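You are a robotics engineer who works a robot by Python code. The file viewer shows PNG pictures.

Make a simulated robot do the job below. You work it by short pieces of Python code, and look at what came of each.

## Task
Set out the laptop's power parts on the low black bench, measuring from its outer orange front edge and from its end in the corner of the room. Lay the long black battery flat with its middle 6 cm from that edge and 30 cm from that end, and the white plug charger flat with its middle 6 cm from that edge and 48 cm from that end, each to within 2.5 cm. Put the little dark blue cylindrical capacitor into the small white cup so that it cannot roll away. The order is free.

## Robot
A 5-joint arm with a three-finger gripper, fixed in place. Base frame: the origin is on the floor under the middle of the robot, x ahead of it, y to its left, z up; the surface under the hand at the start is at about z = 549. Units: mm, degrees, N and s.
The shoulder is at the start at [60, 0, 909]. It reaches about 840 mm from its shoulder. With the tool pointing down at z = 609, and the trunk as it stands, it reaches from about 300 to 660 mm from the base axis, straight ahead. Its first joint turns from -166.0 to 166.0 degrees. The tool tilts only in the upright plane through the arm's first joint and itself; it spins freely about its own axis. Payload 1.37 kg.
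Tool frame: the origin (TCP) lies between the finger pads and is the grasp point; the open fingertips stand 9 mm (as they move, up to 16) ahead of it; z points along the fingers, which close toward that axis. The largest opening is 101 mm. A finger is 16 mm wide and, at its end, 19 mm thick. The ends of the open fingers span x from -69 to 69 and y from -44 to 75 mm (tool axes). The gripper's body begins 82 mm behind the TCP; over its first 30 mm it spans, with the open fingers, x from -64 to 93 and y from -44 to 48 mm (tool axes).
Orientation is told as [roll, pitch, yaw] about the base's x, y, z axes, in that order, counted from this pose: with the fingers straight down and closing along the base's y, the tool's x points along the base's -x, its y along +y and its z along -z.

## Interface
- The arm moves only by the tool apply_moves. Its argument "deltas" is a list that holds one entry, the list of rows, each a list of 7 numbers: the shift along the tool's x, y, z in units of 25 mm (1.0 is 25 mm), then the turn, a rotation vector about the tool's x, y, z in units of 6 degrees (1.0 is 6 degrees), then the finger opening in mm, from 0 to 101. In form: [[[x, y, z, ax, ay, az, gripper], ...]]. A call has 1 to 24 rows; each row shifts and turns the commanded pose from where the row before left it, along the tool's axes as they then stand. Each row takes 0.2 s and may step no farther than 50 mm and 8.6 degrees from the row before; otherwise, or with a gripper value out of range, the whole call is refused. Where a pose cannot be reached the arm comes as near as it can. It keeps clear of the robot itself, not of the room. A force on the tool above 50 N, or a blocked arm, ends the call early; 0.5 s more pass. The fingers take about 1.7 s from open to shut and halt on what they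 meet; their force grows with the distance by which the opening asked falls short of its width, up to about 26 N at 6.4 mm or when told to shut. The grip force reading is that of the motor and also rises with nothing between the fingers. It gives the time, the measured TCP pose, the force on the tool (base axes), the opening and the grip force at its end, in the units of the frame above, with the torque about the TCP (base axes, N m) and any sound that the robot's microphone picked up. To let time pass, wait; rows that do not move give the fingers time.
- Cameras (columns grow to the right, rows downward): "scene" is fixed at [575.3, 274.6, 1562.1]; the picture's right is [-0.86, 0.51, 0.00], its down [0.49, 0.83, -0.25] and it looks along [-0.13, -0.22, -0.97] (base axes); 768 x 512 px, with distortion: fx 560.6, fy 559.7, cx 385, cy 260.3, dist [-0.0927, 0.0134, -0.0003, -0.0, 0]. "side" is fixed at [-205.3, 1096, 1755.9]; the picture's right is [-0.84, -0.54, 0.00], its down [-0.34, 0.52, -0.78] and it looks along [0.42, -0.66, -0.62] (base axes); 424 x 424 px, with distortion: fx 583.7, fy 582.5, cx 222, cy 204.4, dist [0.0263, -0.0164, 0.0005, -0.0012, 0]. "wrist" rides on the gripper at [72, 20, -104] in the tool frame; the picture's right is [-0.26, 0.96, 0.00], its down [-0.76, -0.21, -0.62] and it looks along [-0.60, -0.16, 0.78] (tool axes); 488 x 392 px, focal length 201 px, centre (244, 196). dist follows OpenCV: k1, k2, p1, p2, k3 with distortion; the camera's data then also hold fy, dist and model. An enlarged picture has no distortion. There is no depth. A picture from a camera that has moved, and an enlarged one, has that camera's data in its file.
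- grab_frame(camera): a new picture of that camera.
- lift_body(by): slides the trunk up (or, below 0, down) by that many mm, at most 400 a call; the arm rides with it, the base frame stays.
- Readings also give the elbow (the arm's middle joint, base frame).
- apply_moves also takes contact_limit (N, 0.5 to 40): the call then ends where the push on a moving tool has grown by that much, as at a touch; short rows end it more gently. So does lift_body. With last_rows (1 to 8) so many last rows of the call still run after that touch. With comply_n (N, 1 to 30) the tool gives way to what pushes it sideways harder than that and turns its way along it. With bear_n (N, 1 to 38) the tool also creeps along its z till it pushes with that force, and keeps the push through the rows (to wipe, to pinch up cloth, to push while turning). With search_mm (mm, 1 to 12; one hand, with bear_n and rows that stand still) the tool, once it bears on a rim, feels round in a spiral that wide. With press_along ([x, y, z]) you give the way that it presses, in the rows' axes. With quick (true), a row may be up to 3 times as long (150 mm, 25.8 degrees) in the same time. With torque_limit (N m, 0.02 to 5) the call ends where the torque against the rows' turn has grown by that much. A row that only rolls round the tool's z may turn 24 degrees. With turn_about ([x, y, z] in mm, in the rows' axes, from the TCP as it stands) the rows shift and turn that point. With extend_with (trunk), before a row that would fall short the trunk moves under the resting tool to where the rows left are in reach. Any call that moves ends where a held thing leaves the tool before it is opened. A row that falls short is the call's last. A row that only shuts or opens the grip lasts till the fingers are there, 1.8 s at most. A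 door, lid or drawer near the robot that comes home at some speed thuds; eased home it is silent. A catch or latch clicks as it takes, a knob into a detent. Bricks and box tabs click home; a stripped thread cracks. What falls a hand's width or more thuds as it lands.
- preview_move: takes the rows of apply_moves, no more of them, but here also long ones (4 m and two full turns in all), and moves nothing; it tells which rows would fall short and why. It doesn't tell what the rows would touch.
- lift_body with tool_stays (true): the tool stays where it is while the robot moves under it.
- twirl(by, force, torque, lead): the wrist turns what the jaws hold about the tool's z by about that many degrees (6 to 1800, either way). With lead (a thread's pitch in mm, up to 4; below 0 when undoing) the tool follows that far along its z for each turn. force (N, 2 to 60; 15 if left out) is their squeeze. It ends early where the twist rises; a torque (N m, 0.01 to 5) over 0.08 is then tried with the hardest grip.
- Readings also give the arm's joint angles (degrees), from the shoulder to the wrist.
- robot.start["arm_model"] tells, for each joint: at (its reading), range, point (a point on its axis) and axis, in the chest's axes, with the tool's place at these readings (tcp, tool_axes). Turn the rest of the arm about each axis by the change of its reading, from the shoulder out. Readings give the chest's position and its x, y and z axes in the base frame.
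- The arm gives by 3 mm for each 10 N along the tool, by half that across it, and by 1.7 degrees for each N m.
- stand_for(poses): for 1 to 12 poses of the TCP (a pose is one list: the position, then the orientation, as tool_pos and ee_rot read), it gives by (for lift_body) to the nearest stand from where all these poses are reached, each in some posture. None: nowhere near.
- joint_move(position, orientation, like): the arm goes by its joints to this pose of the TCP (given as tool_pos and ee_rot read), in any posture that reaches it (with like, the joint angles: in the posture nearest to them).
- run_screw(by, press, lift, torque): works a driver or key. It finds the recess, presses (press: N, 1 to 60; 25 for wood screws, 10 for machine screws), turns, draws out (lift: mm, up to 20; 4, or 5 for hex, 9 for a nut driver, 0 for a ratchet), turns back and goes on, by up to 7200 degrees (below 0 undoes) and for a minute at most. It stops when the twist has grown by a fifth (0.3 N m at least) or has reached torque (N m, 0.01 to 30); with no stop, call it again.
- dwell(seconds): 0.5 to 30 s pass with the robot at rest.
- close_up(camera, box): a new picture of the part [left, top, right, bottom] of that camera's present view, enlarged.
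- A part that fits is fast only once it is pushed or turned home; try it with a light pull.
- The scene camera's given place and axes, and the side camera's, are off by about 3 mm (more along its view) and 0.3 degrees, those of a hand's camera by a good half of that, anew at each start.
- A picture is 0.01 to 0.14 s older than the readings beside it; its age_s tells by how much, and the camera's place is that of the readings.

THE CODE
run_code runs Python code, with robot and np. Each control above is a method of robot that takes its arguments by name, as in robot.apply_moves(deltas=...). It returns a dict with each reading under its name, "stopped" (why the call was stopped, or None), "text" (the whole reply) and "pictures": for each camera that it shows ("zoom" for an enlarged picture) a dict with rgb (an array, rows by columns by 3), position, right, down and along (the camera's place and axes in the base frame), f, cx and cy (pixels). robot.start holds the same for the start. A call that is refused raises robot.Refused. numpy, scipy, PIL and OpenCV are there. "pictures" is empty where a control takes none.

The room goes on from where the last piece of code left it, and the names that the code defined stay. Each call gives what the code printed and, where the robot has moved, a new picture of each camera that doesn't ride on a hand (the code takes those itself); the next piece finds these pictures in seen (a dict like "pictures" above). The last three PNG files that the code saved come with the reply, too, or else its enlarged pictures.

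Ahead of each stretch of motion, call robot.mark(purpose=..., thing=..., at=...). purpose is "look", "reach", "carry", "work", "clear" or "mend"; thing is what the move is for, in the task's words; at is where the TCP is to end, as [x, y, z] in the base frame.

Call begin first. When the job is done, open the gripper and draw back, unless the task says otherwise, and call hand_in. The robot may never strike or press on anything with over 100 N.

Request:
begin()

```text
The code runs in /workdir/runs/start0.
time: 0.0
tool_pos: [479.8, -110.7, 843.4]
ee_rot: [0.0, -0.1, 0.0]
contact_force: [0.2, -0.1, 0.4]
torque: [0.04, 0.03, 0.03]
finger_gap: 98.3
gripper_force: 0.0
joint angles: [14.9, 28.6, 0.0, 93.5, 0.0, 57.9, -14.9]
elbow: [247.6, -48.6, 1189.6]
trunk travel left (down, up): [-308.0, 282.0]
chest position: [-0.5, 0.9, 908.9]
chest axes: [[1.0, 0.0, 0.0], [0.0, 1.0, -0.0004], [0.0, 0.0004, 1.0]]
at 0 s; pictures: scene, side
```

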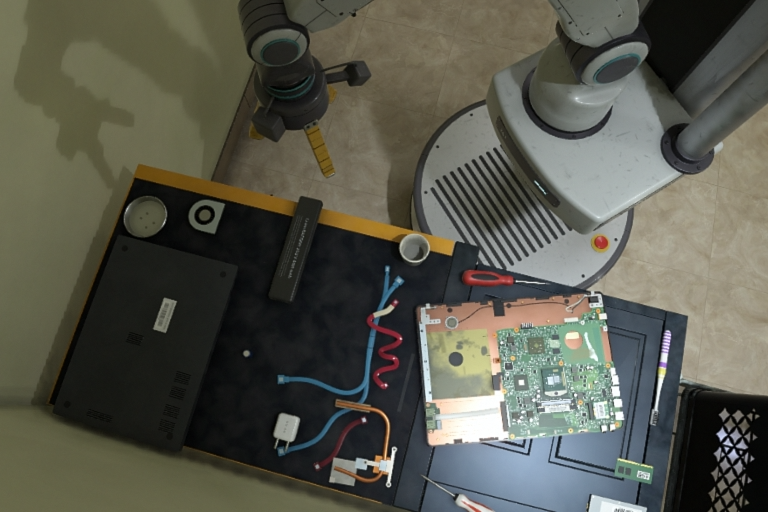

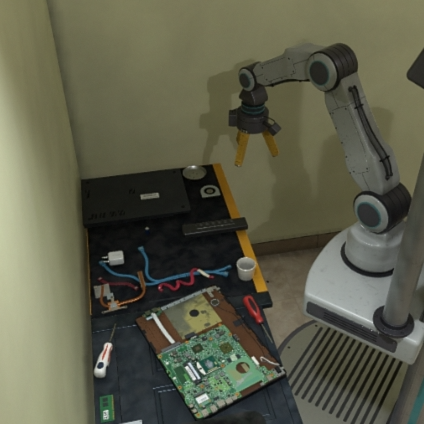

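```python
from PIL import Image
import json
print({k:v for k,v in robot.start.items() if k!='pictures'})
print({c:{k:v for k,v in p.items() if k!='rgb'} for c,p in robot.start['pictures'].items()})
def save(p,n,s=1):
    im=Image.fromarray(np.asarray(p['rgb'] if isinstance(p,dict) else p).astype(np.uint8))
    if s!=1: im=im.resize((int(im.width*s),int(im.height*s)),Image.LANCZOS)
    im.save(n)
z1=robot.close_up(camera='scene',box=[30,140,490,500]); print(z1['text'])
Z1=z1['pictures']['zoom']; print({k:v for k,v in Z1.items() if k!='rgb'},Z1['rgb'].shape)
save(Z1,'z1.png')
z2=robot.close_up(camera='side',box=[70,150,280,330]); Z2=z2['pictures']['zoom']; save(Z2,'z2.png')
W0=robot.grab_frame(camera='wrist')['pictures']['wrist']; save(W0,'w0.png',2)
```

```text
{'stopped': None, 'text': 'time: 0.0\ntool_pos: [479.8, -110.7, 843.4]\nee_rot: [0.0, -0.1, 0.0]\ncontact_force: [0.2, -0.1, 0.4]\ntorque: [0.04, 0.03, 0.03]\nfinger_gap: 98.3\ngripper_force: 0.0\njoint angles: [14.9, 28.6, 0.0, 93.5, 0.0, 57.9, -14.9]\nelbow: [247.6, -48.6, 1189.6]\ntrunk travel left (down, up): [-308.0, 282.0]\nchest position: [-0.5, 0.9, 908.9]\nchest axes: [[1.0, 0.0, 0.0], [0.0, 1.0, -0.0004], [0.0, 0.0004, 1.0]]', 'time': 0.0, 'tool_pos': [479.8, -110.7, 843.4], 'ee_rot': [0.0, -0.1, 0.0], 'contact_force': [0.2, -0.1, 0.4], 'torque': [0.04, 0.03, 0.03], 'finger_gap': 98.3, 'gripper_force': 0.0, 'joint angles': [14.9, 28.6, 0.0, 93.5, 0.0, 57.9, -14.9], 'elbow': [247.6, -48.6, 1189.6], 'trunk travel left (down, up)': [-308.0, 282.0], 'chest position': [-0.5, 0.9, 908.9], 'chest axes': [[1.0, 0.0, 0.0], [0.0, 1.0, -0.0004], [0.0, 0.0004, 1.0]], 'arm_model': {'at': [14.86, 28.59, 0.0, 93.52, 0.0, 57.9, -14.86], 'range': [[-164.0, 164.0], [-84.0, 118.0], [0.0, 0.0], [2.0, 147.0], [0.0, 0.0], [-115.0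, 115.0], [-172.0, 172.0]], 'point': [[60.0, -0.3, -156.3], [60.0, -0.4, 0.1], [106.9, -12.8, 89.1], [245.9, -49.8, 279.9], [332.9, -72.9, 264.8], [479.4, -111.7, 169.6], [479.4, -111.7, 99.6]], 'axis': [[0.0, 0.0004, -1.0], [0.2564, 0.9666, 0.0004], [0.0, 0.0, 0.0], [0.2564, 0.9666, 0.0004], [0.0, 0.0, 0.0], [0.2564, 0.9666, 0.0004], [-0.0001, 0.0004, -1.0]], 'slides': [False, False, False, False, False, False, False], 'tcp': [479.4, -111.6, -65.3], 'tool_axes': [[-1.0, 0.0, 0.0001], [0.0, 1.0, 0.0004], [-0.0001, 0.0004, -1.0]]}}
{'scene': {'position': array([ 575.3,  274.6, 1562.1]), 'right': array([-0.8624,  0.5062,  0.    ]), 'down': array([ 0.4898,  0.8343, -0.2531]), 'along': array([-0.1281, -0.2183, -0.9674]), 'f': 560.6, 'cx': 385.0, 'cy': 260.3, 'fy': 559.7, 'dist': array([-0.0927,  0.0134, -0.0003, -0.    ,  0.    ]), 'model': 'radial', 'age_s': 0.089}, 'wrist': {'position': array([406.1, -90. , 949.1]), 'right': array([ 2.643e-01,  9.645e-01, -6.000e-04]), 'down': array([ 0.7566, -0.2069,  0.6203]), 'along': array([ 0.5981, -0.1644, -0.7843]), 'f': 200.9, 'cx': 244.0, 'cy': 196.0, 'age_s': 0.037}, 'side': {'position': array([-205.3, 1096. , 1755.9]), 'right': array([-0.8396, -0.5432,  0.    ]), 'down': array([-0.3385,  0.5232, -0.7821]), 'along': array([ 0.4248, -0.6566, -0.6232]), 'f': 583.7, 'cx': 222.0, 'cy': 204.4, 'fy': 582.5, 'dist': array([ 0.0263, -0.0164,  0.0005, -0.0012,  0.    ]), 'model': 'radial', 'age_s': 0.067}}
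1.35 times; it has an f, cx and cy of its own
{'position': array([ 575.3,  274.6, 1562.1]), 'right': array([-0.8624,  0.5062,  0.    ]), 'down': array([ 0.4898,  0.8343, -0.2531]), 'along': array([-0.1281, -0.2183, -0.9674]), 'f': 755.6, 'cx': 564.9, 'cy': 169.3, 'age_s': 0.089} (512, 768, 3)
at 0 s; pictures: z1.png, z2.png, w0.png
```

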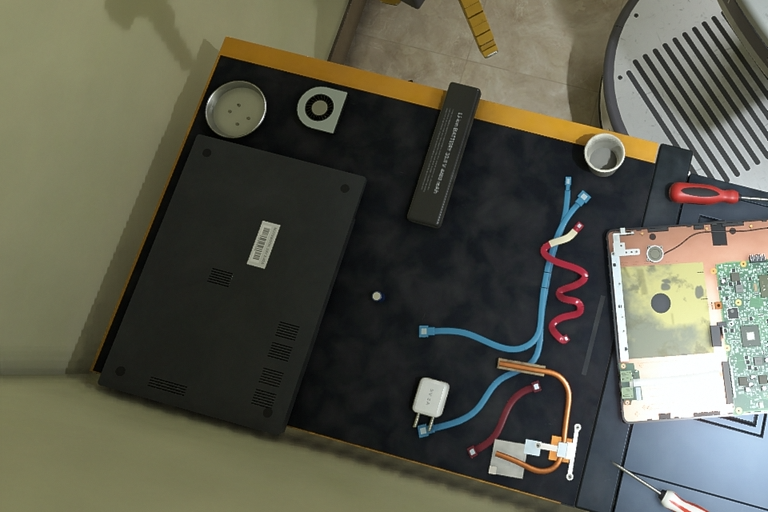

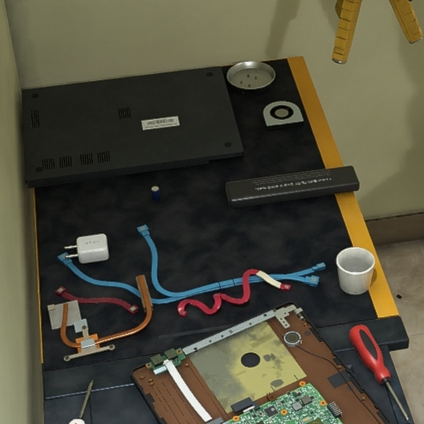

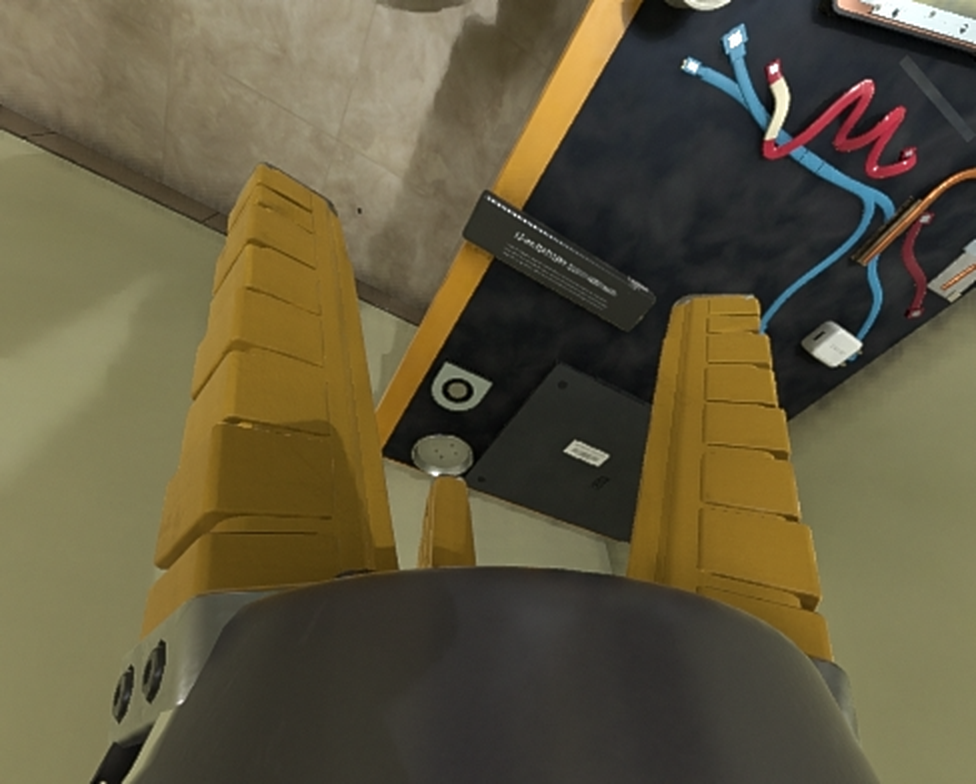

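```python
import cv2
def ray(p,u,v):
    if 'dist' in p and p.get('dist') is not None:
        K=np.array([[p['f'],0,p['cx']],[0,p.get('fy',p['f']),p['cy']],[0,0,1]])
        x,y=cv2.undistortPoints(np.array([[[u,v]]],float),K,np.array(p['dist'],float))[0,0]
    else:
        x=(u-p['cx'])/p['f'];y=(v-p['cy'])/p.get('fy',p['f'])
    d=np.array(p['right'])*x+np.array(p['down'])*y+np.array(p['along'])
    return np.array(p['position'],float),d/np.linalg.norm(d)
def onz(p,u,v,z):
    o,d=ray(p,u,v);return o+d*(z-o[2])/d[2]
def tri(*obs):
    A=np.zeros((3,3));b=np.zeros(3);rs=[]
    for p,u,v in obs:
        o,d=ray(p,u,v);M=np.eye(3)-np.outer(d,d);A+=M;b+=M@o;rs.append((o,M))
    X=np.linalg.solve(A,b)
    return X.round(1),[round(float(np.linalg.norm(M@(X-o))),1) for o,M in rs]
def proj(p,X):
    X=np.atleast_2d(np.array(X,float))-np.array(p['position'])
    c=np.stack([X@np.array(p['right']),X@np.array(p['down']),X@np.array(p['along'])],1)
    x=c[:,0]/c[:,2];y=c[:,1]/c[:,2]
    if p.get('dist') is not None:
        k1,k2,p1,p2,k3=p['dist'];r2=x*x+y*y;R=1+k1*r2+k2*r2**2+k3*r2**3
        x,y=x*R+2*p1*x*y+p2*(r2+2*x*x),y*R+p1*(r2+2*y*y)+2*p2*x*y
    return np.stack([p['cx']+p['f']*x,p['cy']+p.get('fy',p['f'])*y],1)
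def zoom(cam,box,n=None,s=1):
    Z=robot.close_up(camera=cam,box=box)['pictures']['zoom']
    if n: save(Z,n,s)
    return Z
Sb=zoom('scene',[200,185,380,305],'a.png')
Sc=zoom('scene',[215,335,395,465],'b.png')
Sk=zoom('scene',[110,150,260,250],'c.png')
```

```text
at 0 s; pictures: a.png, b.png, c.png
```

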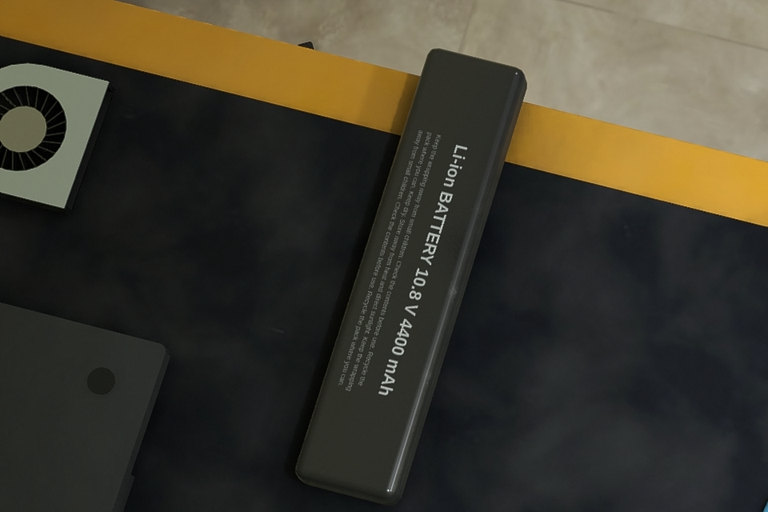

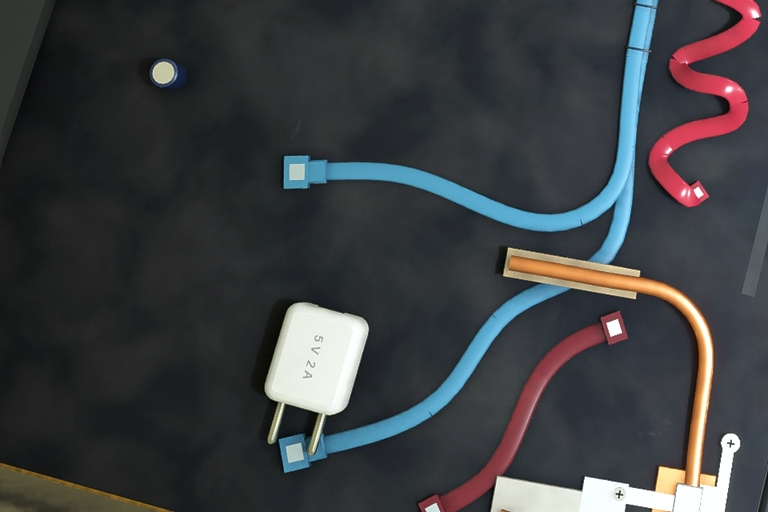

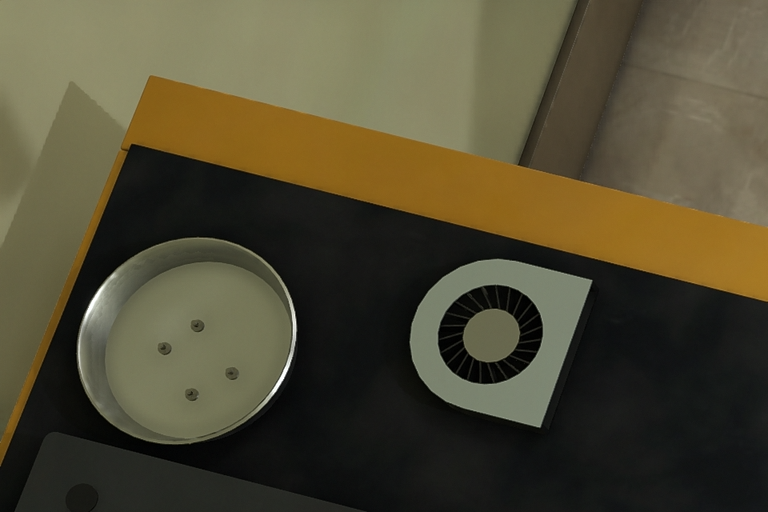

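```python
Db=zoom('side',[175,190,255,270],'a.png',2)
Dc=zoom('side',[88,210,160,282],'b.png',2)
Dk=zoom('side',[165,145,237,217],'c.png',2)
```

```text
at 0 s; pictures: a.png, b.png, c.png
```

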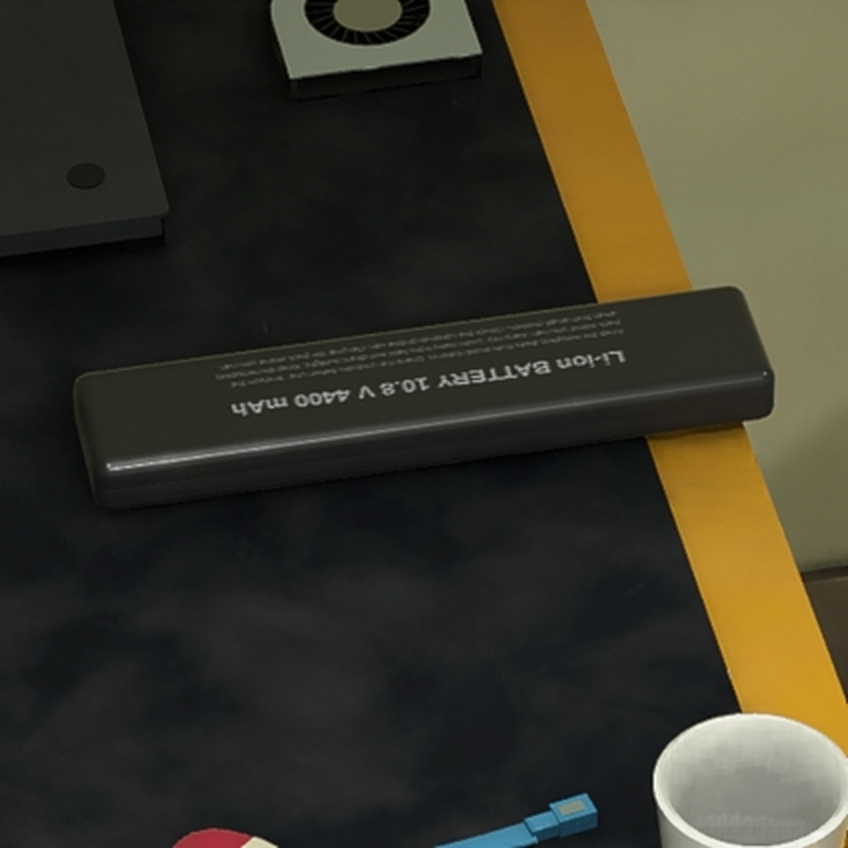

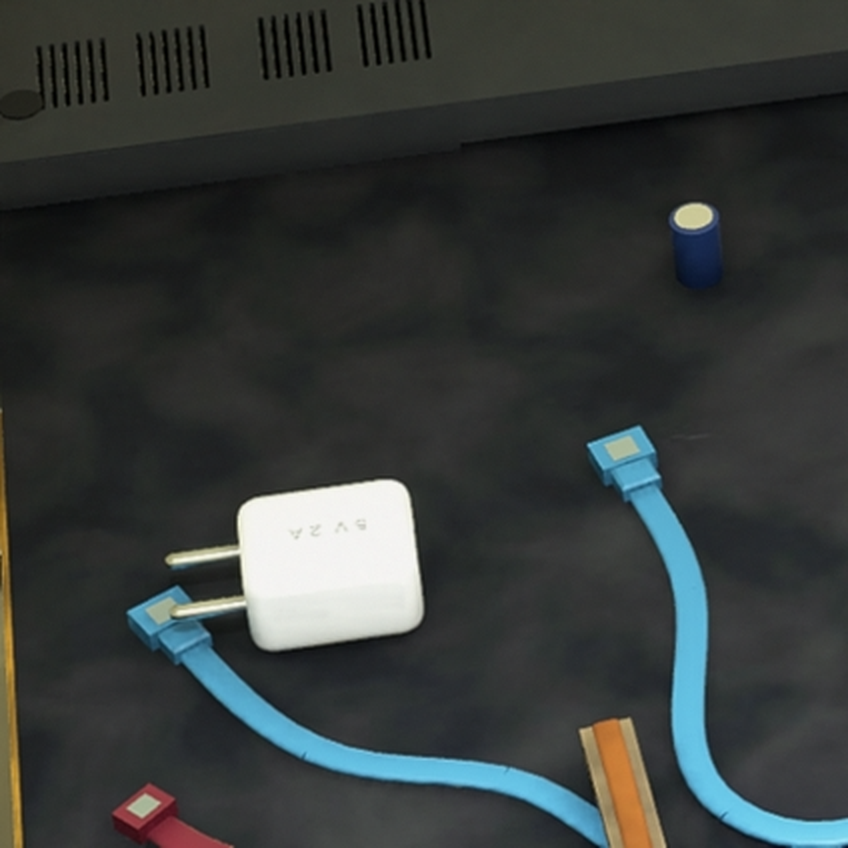

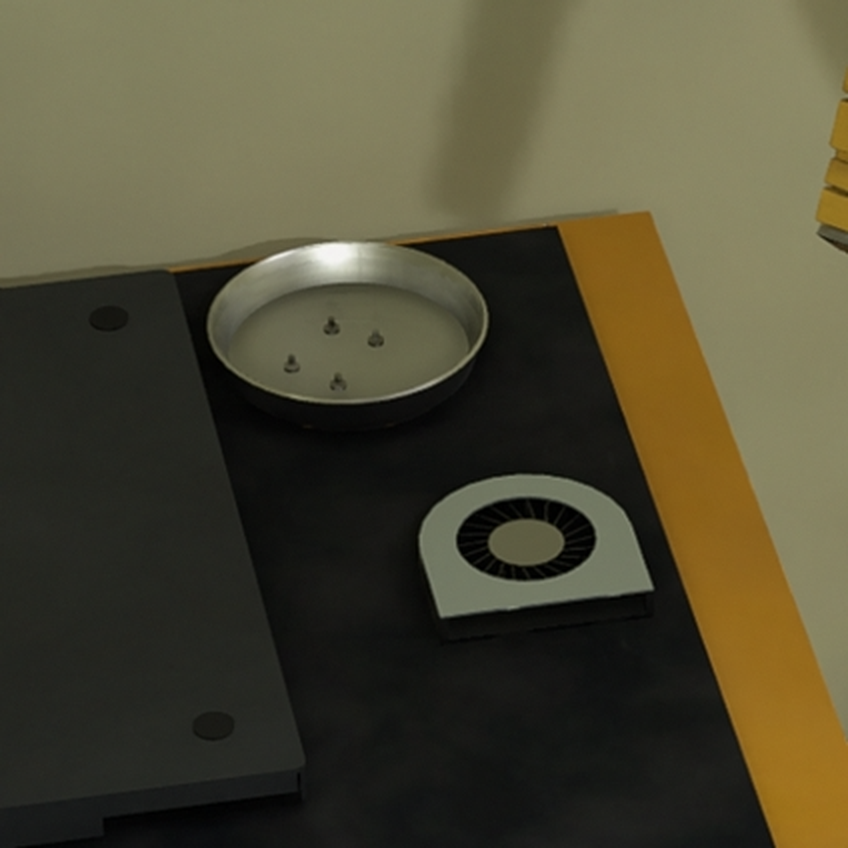

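```python
Su=zoom('scene',[360,220,489,306],'a.png')
Du=zoom('side',[210,245,282,317],'b.png',2)
Se=zoom('scene',[30,150,230,460],'c.png',1)
```

```text
at 0 s; pictures: a.png, b.png, c.png
```

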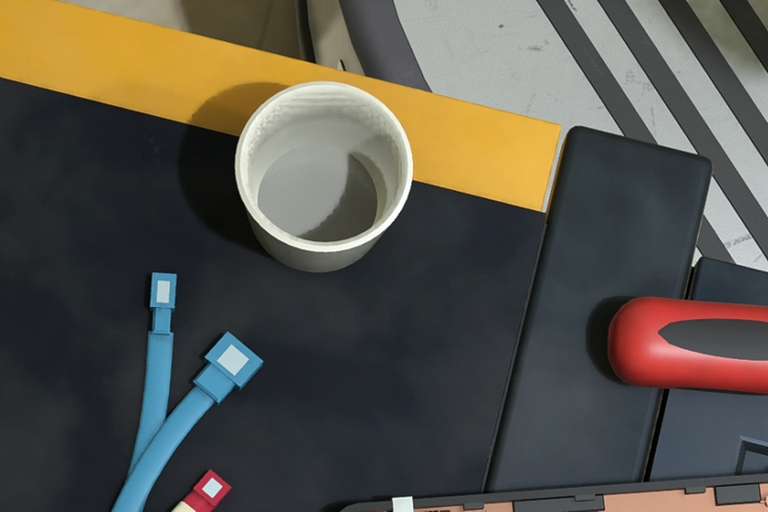

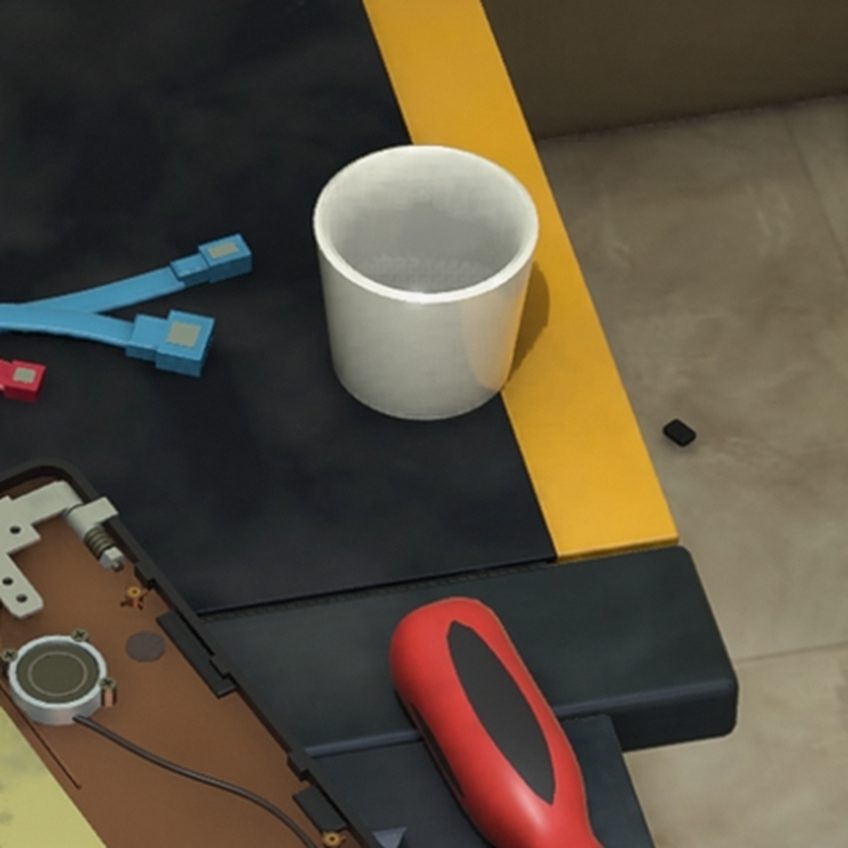

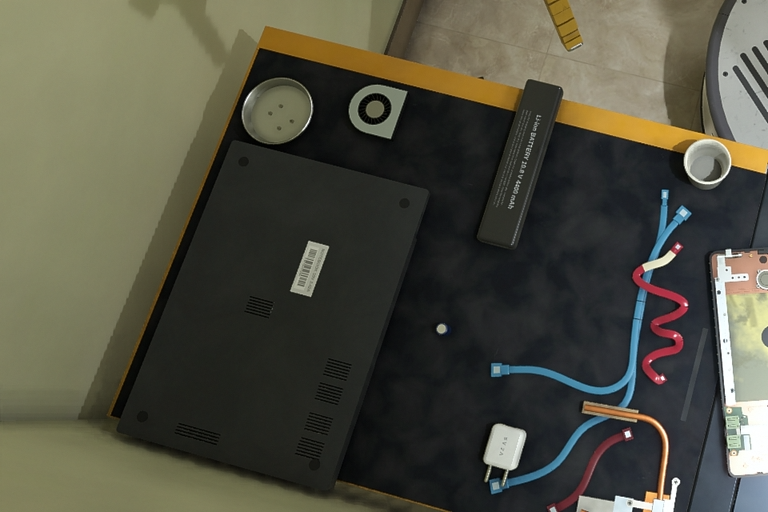

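```python
h=lambda p,u,v:(p,u/2-0.25,v/2-0.25)
T={}
T['corner']=tri((Sk,150,75),h(Dk,650,211))
T['corner_in']=tri((Sk,131,144),h(Dk,556,226))
T['near']=tri((Su,560,124),h(Du,678,539))
T['near_in']=tri((Su,543,211),h(Du,556,556))
T['cap_top']=tri((Sc,163,72),h(Dc,693,215))
T['blueplug']=tri((Sc,296.5,172),h(Dc,622,447))
T['blueplug2']=tri((Su,163,291),h(Du,223,249))
T['blueplug3']=tri((Su,233,360),h(Du,185,333))
T['pin1']=tri((Sc,271,442),h(Dc,167,561))
T['pin2']=tri((Sc,312,453),h(Dc,172,611))
T['chtext']=tri((Sc,313,357),h(Dc,328,529))
T['cuprim']=tri((Su,323.5,166),h(Du,426,223))
T['fan1']=tri((Sk,592,280),h(Dk,654,590))
T['fan2']=tri((Sk,541,427),h(Dk,441,617))
T['batL']=tri((Sb,456,146),h(Db,623,351))
T['bath']=tri((Sb,379,394),h(Db,233,403))
for k,v in T.items():print(k,v)
```

```text
corner (array([ 765.1, -386.1,  537.8]), [3.4, 3.4])
corner_in (array([ 783.5, -360.9,  540. ]), [3.3, 3.3])
near (array([304.8,  75.7, 539.9]), [2.6, 2.6])
near_in (array([325.5,  97.9, 542.2]), [2.4, 2.4])
cap_top (array([740.1,  70.2, 564.9]), [3.0, 3.0])
blueplug (array([709.5, 139.7, 550.9]), [3.2, 3.2])
blueplug2 (array([443.8,  60.6, 549.9]), [2.9, 2.9])
blueplug3 (array([436. ,  90.6, 550.1]), [3.2, 3.2])
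pin1 (array([773.4, 239.8, 558.1]), [3.0, 3.0])
pin2 (array([759.7, 253.2, 558.9]), [3.0, 3.0])
chtext (array([738.3, 217.6, 569.4]), [3.1, 3.1])
cuprim (array([386.6,  59.6, 588.3]), [2.9, 2.9])
fan1 (array([ 649. , -209.9,  551.2]), [3.2, 3.2])
fan2 (array([ 692.4, -165. ,  552.5]), [3.2, 3.2])
batL (array([527.5, -98.9, 562.1]), [3.6, 3.6])
bath (array([610.4, -14.9, 564.2]), [3.5, 3.5])
at 0 s; pictures: none, as the robot has not moved
```

```python
Wa=zoom('wrist',[325,0,425,80],'a.png',2)
Wb=zoom('wrist',[175,170,275,250],'b.png',2)
Wc=zoom('wrist',[385,100,485,190],'c.png',2)
print({k:v for k,v in Wa.items() if k!='rgb'})
```

```text
{'position': array([406.1, -90. , 949.1]), 'right': array([ 2.643e-01,  9.645e-01, -6.000e-04]), 'down': array([ 0.7566, -0.2069,  0.6203]), 'along': array([ 0.5981, -0.1644, -0.7843]), 'f': 980.5, 'cx': -395.3, 'cy': 956.5, 'age_s': 0.037}
at 0 s; pictures: a.png, b.png, c.png
```

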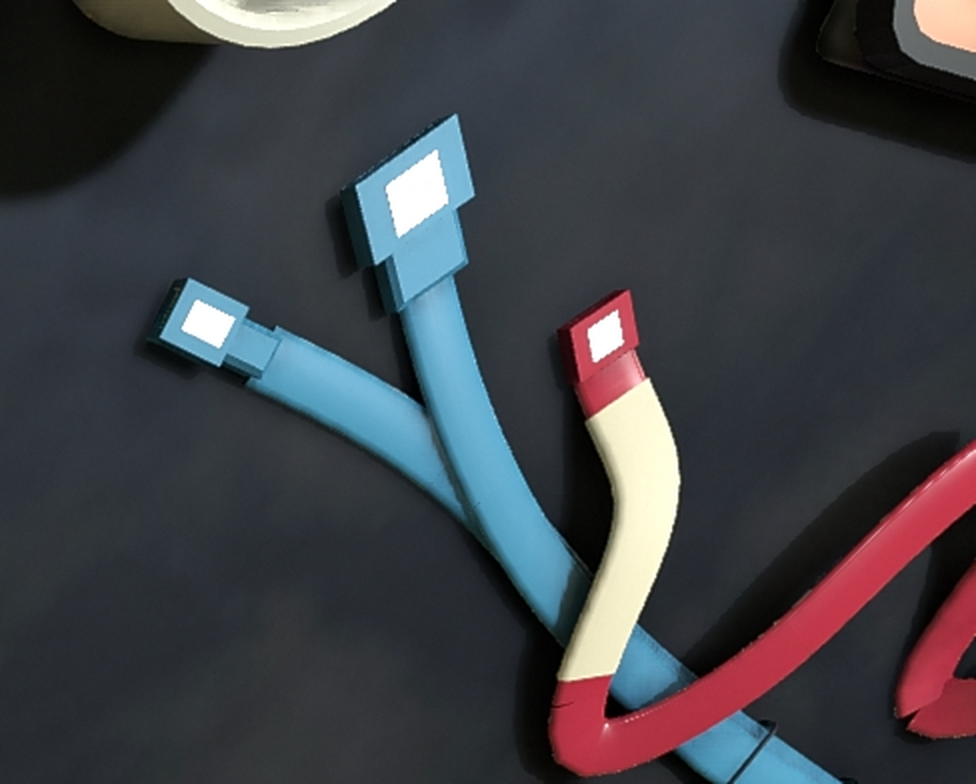

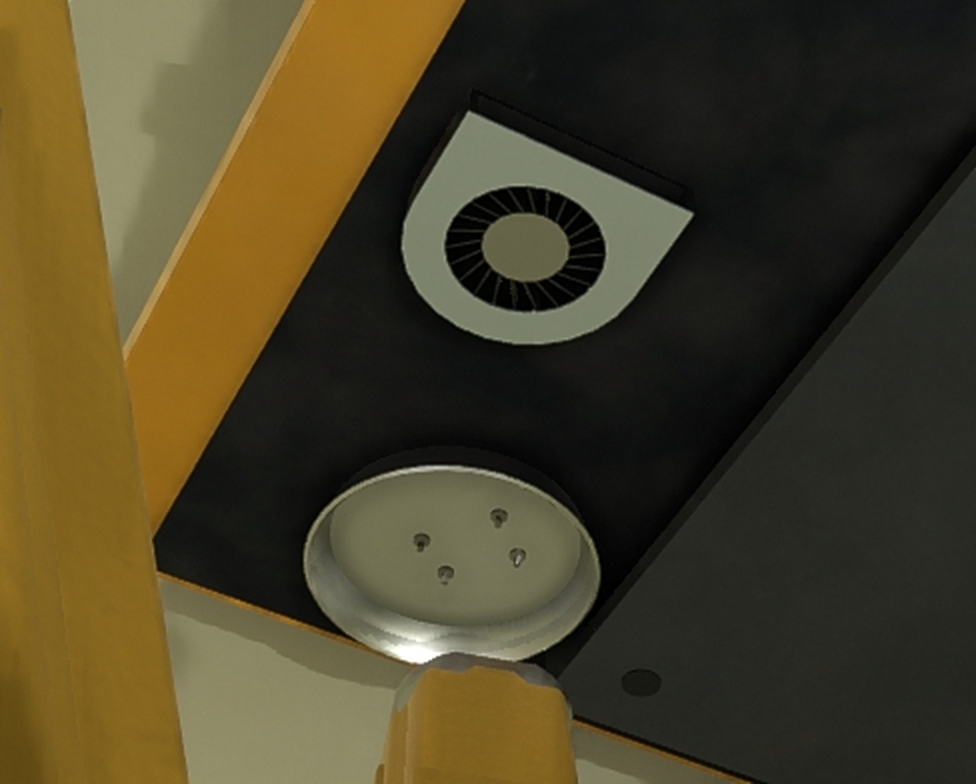

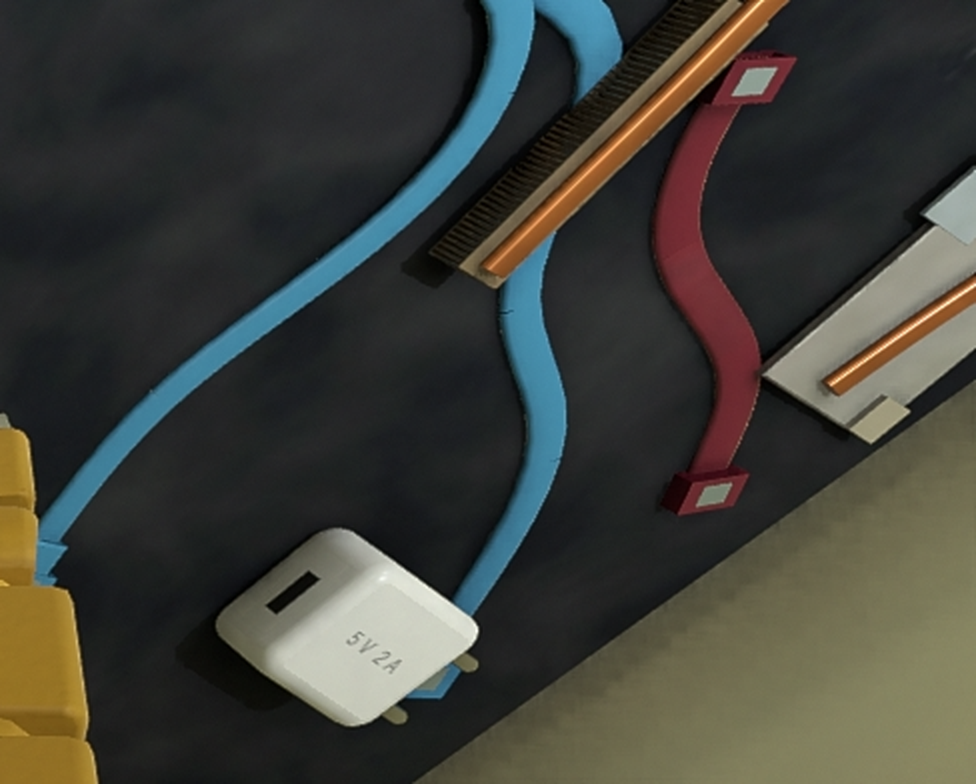

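```python
from scipy.optimize import least_squares
from scipy.spatial.transform import Rotation as Rot
S=lambda p,u,v:('scene',p,u,v)
D=lambda p,u,v:('side',)+h(p,u,v)
W=lambda p,u,v:('wrist',)+h(p,u,v)
OBS={
'corner':[S(Sk,150,75),D(Dk,650,211)],
'corner_in':[S(Sk,131,144),D(Dk,556,226)],
'near':[S(Su,560,124),D(Du,678,539)],
'near_in':[S(Su,543,211),D(Du,556,556)],
'cap_top':[S(Sc,163,72),D(Dc,693,215)],
'bp':[S(Sc,296.5,172),D(Dc,622,447)],
'bp2':[S(Su,163,291),D(Du,223,249),W(Wa,208,323)],
'bp3':[S(Su,233,360),D(Du,185,333),W(Wa,417,193)],
'rp':[S(Su,212,487),D(Du,24,375),W(Wa,605,335)],
'rp2':[S(Sc,614,328),W(Wc,754,81)],
'rp3':[D(Dc,143,804),W(Wc,714,493)],
'pin1':[S(Sc,271,442),D(Dc,167,561)],
'pin2':[S(Sc,312,453),D(Dc,172,611)],
'chtext':[S(Sc,313,357),D(Dc,328,529),W(Wc,374,652)],
'cuprim':[S(Su,323.5,166),D(Du,426,223)],
'fan1':[S(Sk,592,280),D(Dk,654,590),W(Wb,469,110)],
'fan2':[S(Sk,541,427),D(Dk,441,617),W(Wb,694,213)],
'fanc':[S(Sk,490.5,334.5),D(Dk,526,541),W(Wb,525,247)],
'foot':[S(Sk,82,498),D(Dk,109,317),W(Wb,641,683)],
'batL':[S(Sb,456,146),D(Db,623,351)],
'bath':[S(Sb,379,394),D(Db,233,403)],
}
CAMS=['scene','side','wrist']
def corr(p,x):
    R=np.stack([p['right'],p['down'],p['along']],1).astype(float)
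    q=dict(p); R2=R@Rot.from_rotvec(np.radians(x[3:])).as_matrix()
    q['position']=np.array(p['position'])+R@x[:3]
    q['right'],q['down'],q['along']=R2.T
    return q
def BA(zprior=None,verbose=True):
    names=list(OBS)
    X0=np.array([tri(*[o[1:] for o in OBS[n]])[0] for n in names])
    def res(v):
        c=dict(zip(CAMS,v[:18].reshape(3,6)));X=dict(zip(names,v[18:].reshape(-1,3)));r=[]
        for n in names:
            for cam,p,u,vv in OBS[n]:
                q=corr(p,c[cam]);d=(X[n]-q['position'])@q['along']
                r+=list((proj(q,X[n])[0]-[u,vv])*d/q['f']/0.5)
        for k in CAMS:
            s=0.55 if k=='wrist' else 1
            r+=list(c[k]/(s*np.array([2,2,4,.2,.2,.2])))
        r+=[(X['corner'][2]-X['near'][2])/0.7,(X['corner_in'][2]-X['near_in'][2])/0.7]
        if zprior: r+=[(X['near_in'][2]-zprior[0])/zprior[1]]
        return np.array(r)
    s=least_squares(res,np.r_[np.zeros(18),X0.ravel()])
    c=dict(zip(CAMS,s.x[:18].reshape(3,6)));X=dict(zip(names,s.x[18:].reshape(-1,3)))
    if verbose:
        print('cost',s.cost)
        for k in c:print(k,c[k].round(2))
        for n in X:print(n,X[n].round(1))
    return c,X
C,X=BA()
C,X=BA((549,2))
```

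```text
cost 5.730352242736169
scene [ 0.91 -1.2  -1.69  0.16  0.02 -0.03]
side [-0.39 -0.16  0.29  0.07 -0.09 -0.12]
wrist [0.18 0.03 1.33 0.03 0.01 0.06]
corner [ 763.4 -382.1  545.9]
corner_in [ 781.8 -357.1  547.9]
near [304.7  76.1 545.9]
near_in [325.4  98.2 547.8]
cap_top [739.1  70.7 569. ]
bp [708.6 139.9 554.8]
bp2 [443.3  61.  555.4]
bp3 [435.6  90.9 555.3]
rp [461.6 122.  553.1]
rp2 [616.4 274.7 554.1]
rp3 [724.7 302.1 554.6]
pin1 [772.5 239.7 561. ]
pin2 [758.7 253.  561.8]
chtext [737.3 217.6 572.8]
cuprim [386.4  60.1 593.9]
fan1 [ 647.8 -207.2  558.5]
fan2 [ 691.3 -163.   559.1]
fanc [ 691.8 -207.3  557.6]
foot [ 852.6 -222.5  565.9]
batL [526.9 -97.4 568.4]
bath [609.5 -14.  569.6]
cost 5.794600928758961
scene [ 0.96 -1.24 -1.75  0.17  0.03 -0.03]
side [-0.4  -0.3   0.68  0.08 -0.08 -0.12]
wrist [0.22 0.09 0.92 0.03 0.01 0.06]
corner [ 763.  -381.8  546.6]
corner_in [ 781.3 -356.8  548.6]
near [304.6  76.1 546.5]
near_in [325.2  98.2 548.6]
cap_top [738.7  70.7 569.6]
bp [708.2 139.8 555.3]
bp2 [443.1  61.1 556. ]
bp3 [435.4  90.9 555.9]
rp [461.4 122.  553.7]
rp2 [616.1 274.6 554.7]
rp3 [724.3 302.  555.2]
pin1 [772.1 239.6 561.6]
pin2 [758.3 252.9 562.3]
chtext [737.  217.5 573.4]
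cuprim [386.2  60.1 594.5]
fan1 [ 647.5 -207.   559.1]
fan2 [ 690.9 -162.8  559.7]
fanc [ 691.5 -207.1  558.2]
foot [ 852.2 -222.3  566.6]
batL [526.7 -97.3 569. ]
bath [609.2 -13.9 570.2]
at 0 s; pictures: none, as the robot has not moved
```

```python
F1=zoom('scene',[235,80,385,180],'a.png',1.5)
F2=zoom('side',[220,102,290,172],'b.png',2)
F3=zoom('wrist',[90,70,210,170],'c.png',2)
```

```text
at 0 s; pictures: a.png, b.png, c.png
```

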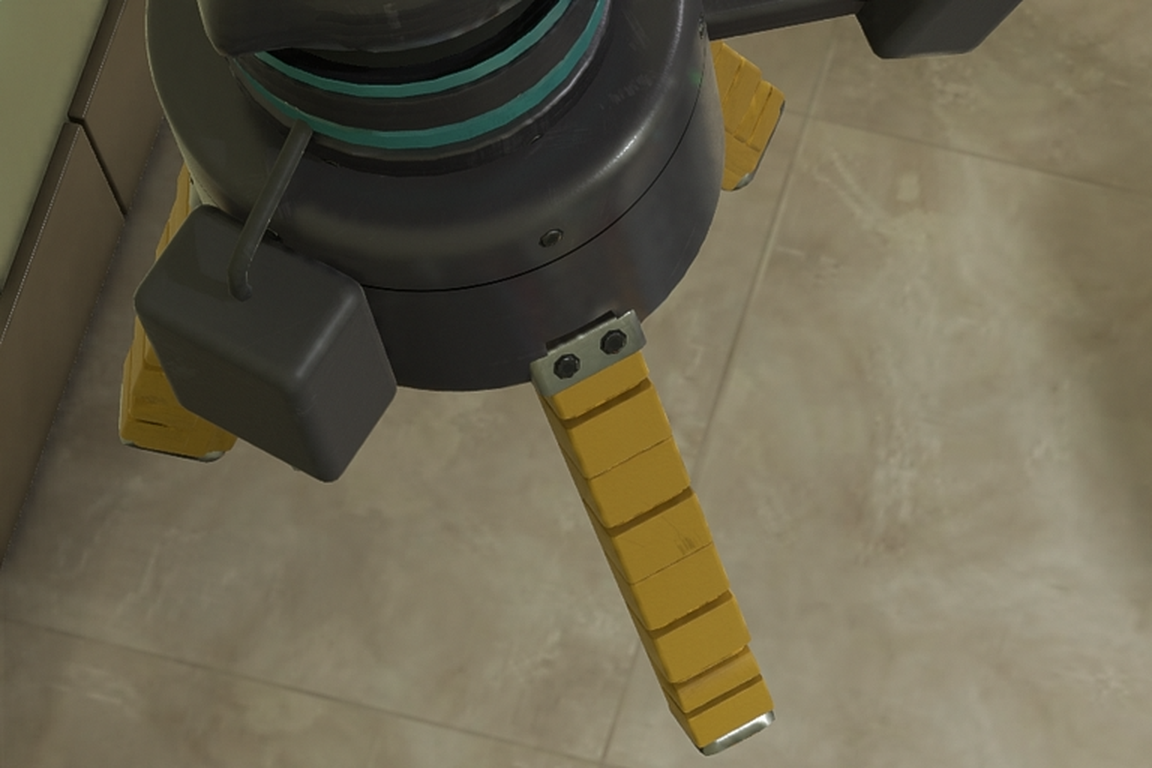

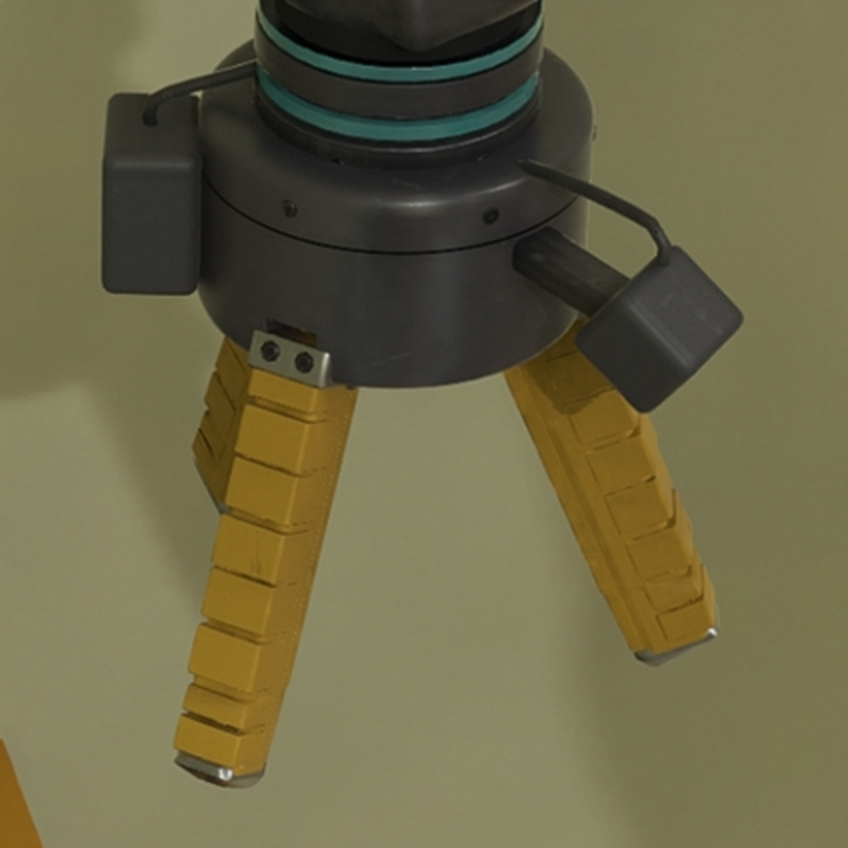

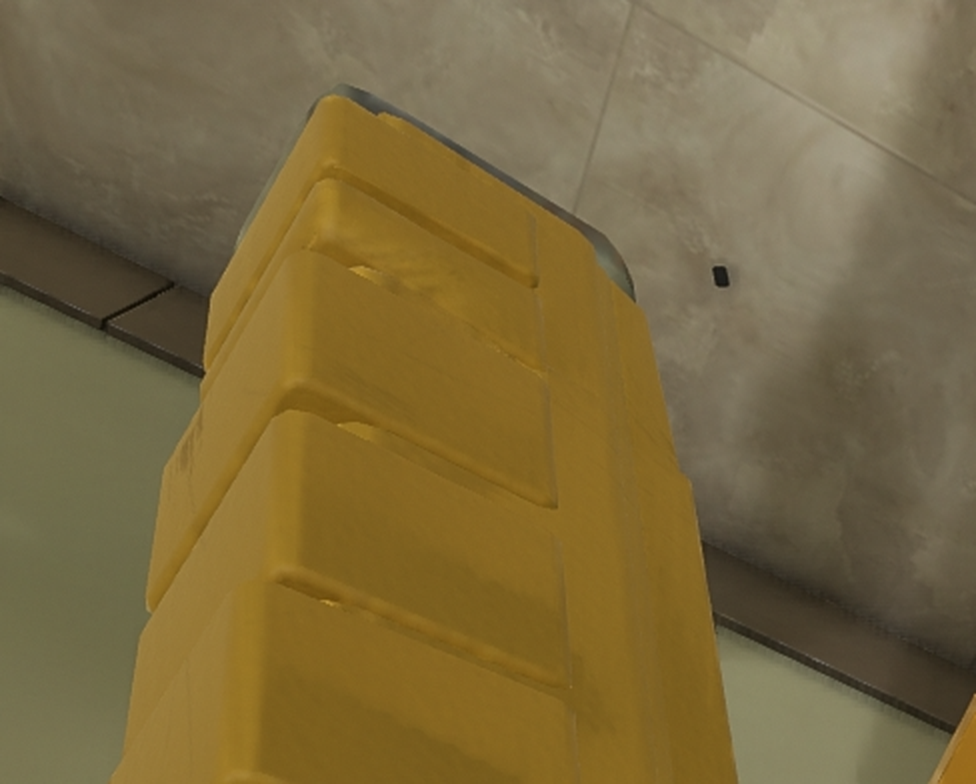

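```python
from PIL import ImageDraw
O=X['corner'][:2].copy(); e=X['near'][:2]-O; e/=np.linalg.norm(e); n=np.array([e[1],-e[0]])
print(O,e,n)
def B2W(a,i,z=548.5): return np.r_[O+a*e+i*n,z]
def W2B(P): P=np.array(P,float); return np.array([(P[:2]-O)@e,(P[:2]-O)@n])
def rect(p,z,a0,a1,i0,i1,s,name=None,step=20,gain=1.0):
    A,I=np.meshgrid(np.arange(a0,a1,1/s),np.arange(i0,i1,1/s))
    P=np.concatenate([O+A[...,None]*e+I[...,None]*n,np.full(A.shape+(1,),z)],-1)
    uv=proj(p,P.reshape(-1,3)).reshape(A.shape+(2,)).astype(np.float32)
    im=cv2.remap(np.asarray(p['rgb']).astype(np.uint8),uv[...,0],uv[...,1],cv2.INTER_CUBIC)
    im=(255*(im/255.)**(1/gain)).astype(np.uint8)
    im=Image.fromarray(im);d=ImageDraw.Draw(im,'RGBA')
    for a in range(int(np.ceil(a0/step)*step),int(a1),step):
        d.line([((a-a0)*s,0),((a-a0)*s,im.height)],fill=(0,255,0,60));d.text(((a-a0)*s+2,2),str(a),fill=(0,255,0,255))
    for i in range(int(np.ceil(i0/step)*step),int(i1),step):
        d.line([(0,(i-i0)*s),(im.width,(i-i0)*s)],fill=(0,255,0,60));d.text((2,(i-i0)*s+2),str(i),fill=(0,255,0,255))
    if name: im.save(name)
    return im
cs=lambda p:corr(p,C['scene']);cd=lambda p:corr(p,C['side']);cw=lambda p:corr(p,C['wrist'])
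rect(cs(Z1),548.5,-30,680,-40,520,1.6,'a.png',50,1.4)
rect(cs(Sb),567,180,460,-30,220,3.6,'b.png',20,1.6)
rect(cs(Sc),565,300,540,260,480,4.4,'c.png',10,1.2)
for k in X: print(k,W2B(X[k]).round(1))
```

```text
[ 763.00866054 -381.79451599] [-0.70750707  0.70670626] [0.70670626 0.70750707]
corner [0. 0.]
corner_in [ 4.7 30.6]
near [647.9  -0. ]
near_in [649.   30.2]
cap_top [337.  302.9]
bp [407.4 330.3]
bp2 [539.3  87.2]
bp3 [565.8 102.9]
rp [569.5 143.3]
rp2 [567.8 360.5]
rp3 [510.6 456.5]
pin1 [432.7 446.1]
pin2 [451.9 445.8]
chtext [442.  405.6]
cuprim [578.9  46.4]
fan1 [205.3  42.1]
fan2 [205.8 104. ]
fanc [174.  73.]
foot [ 49.7 175.9]
batL [368.3  34.3]
bath [368.8 151.6]
at 0 s; pictures: a.png, b.png, c.png
```

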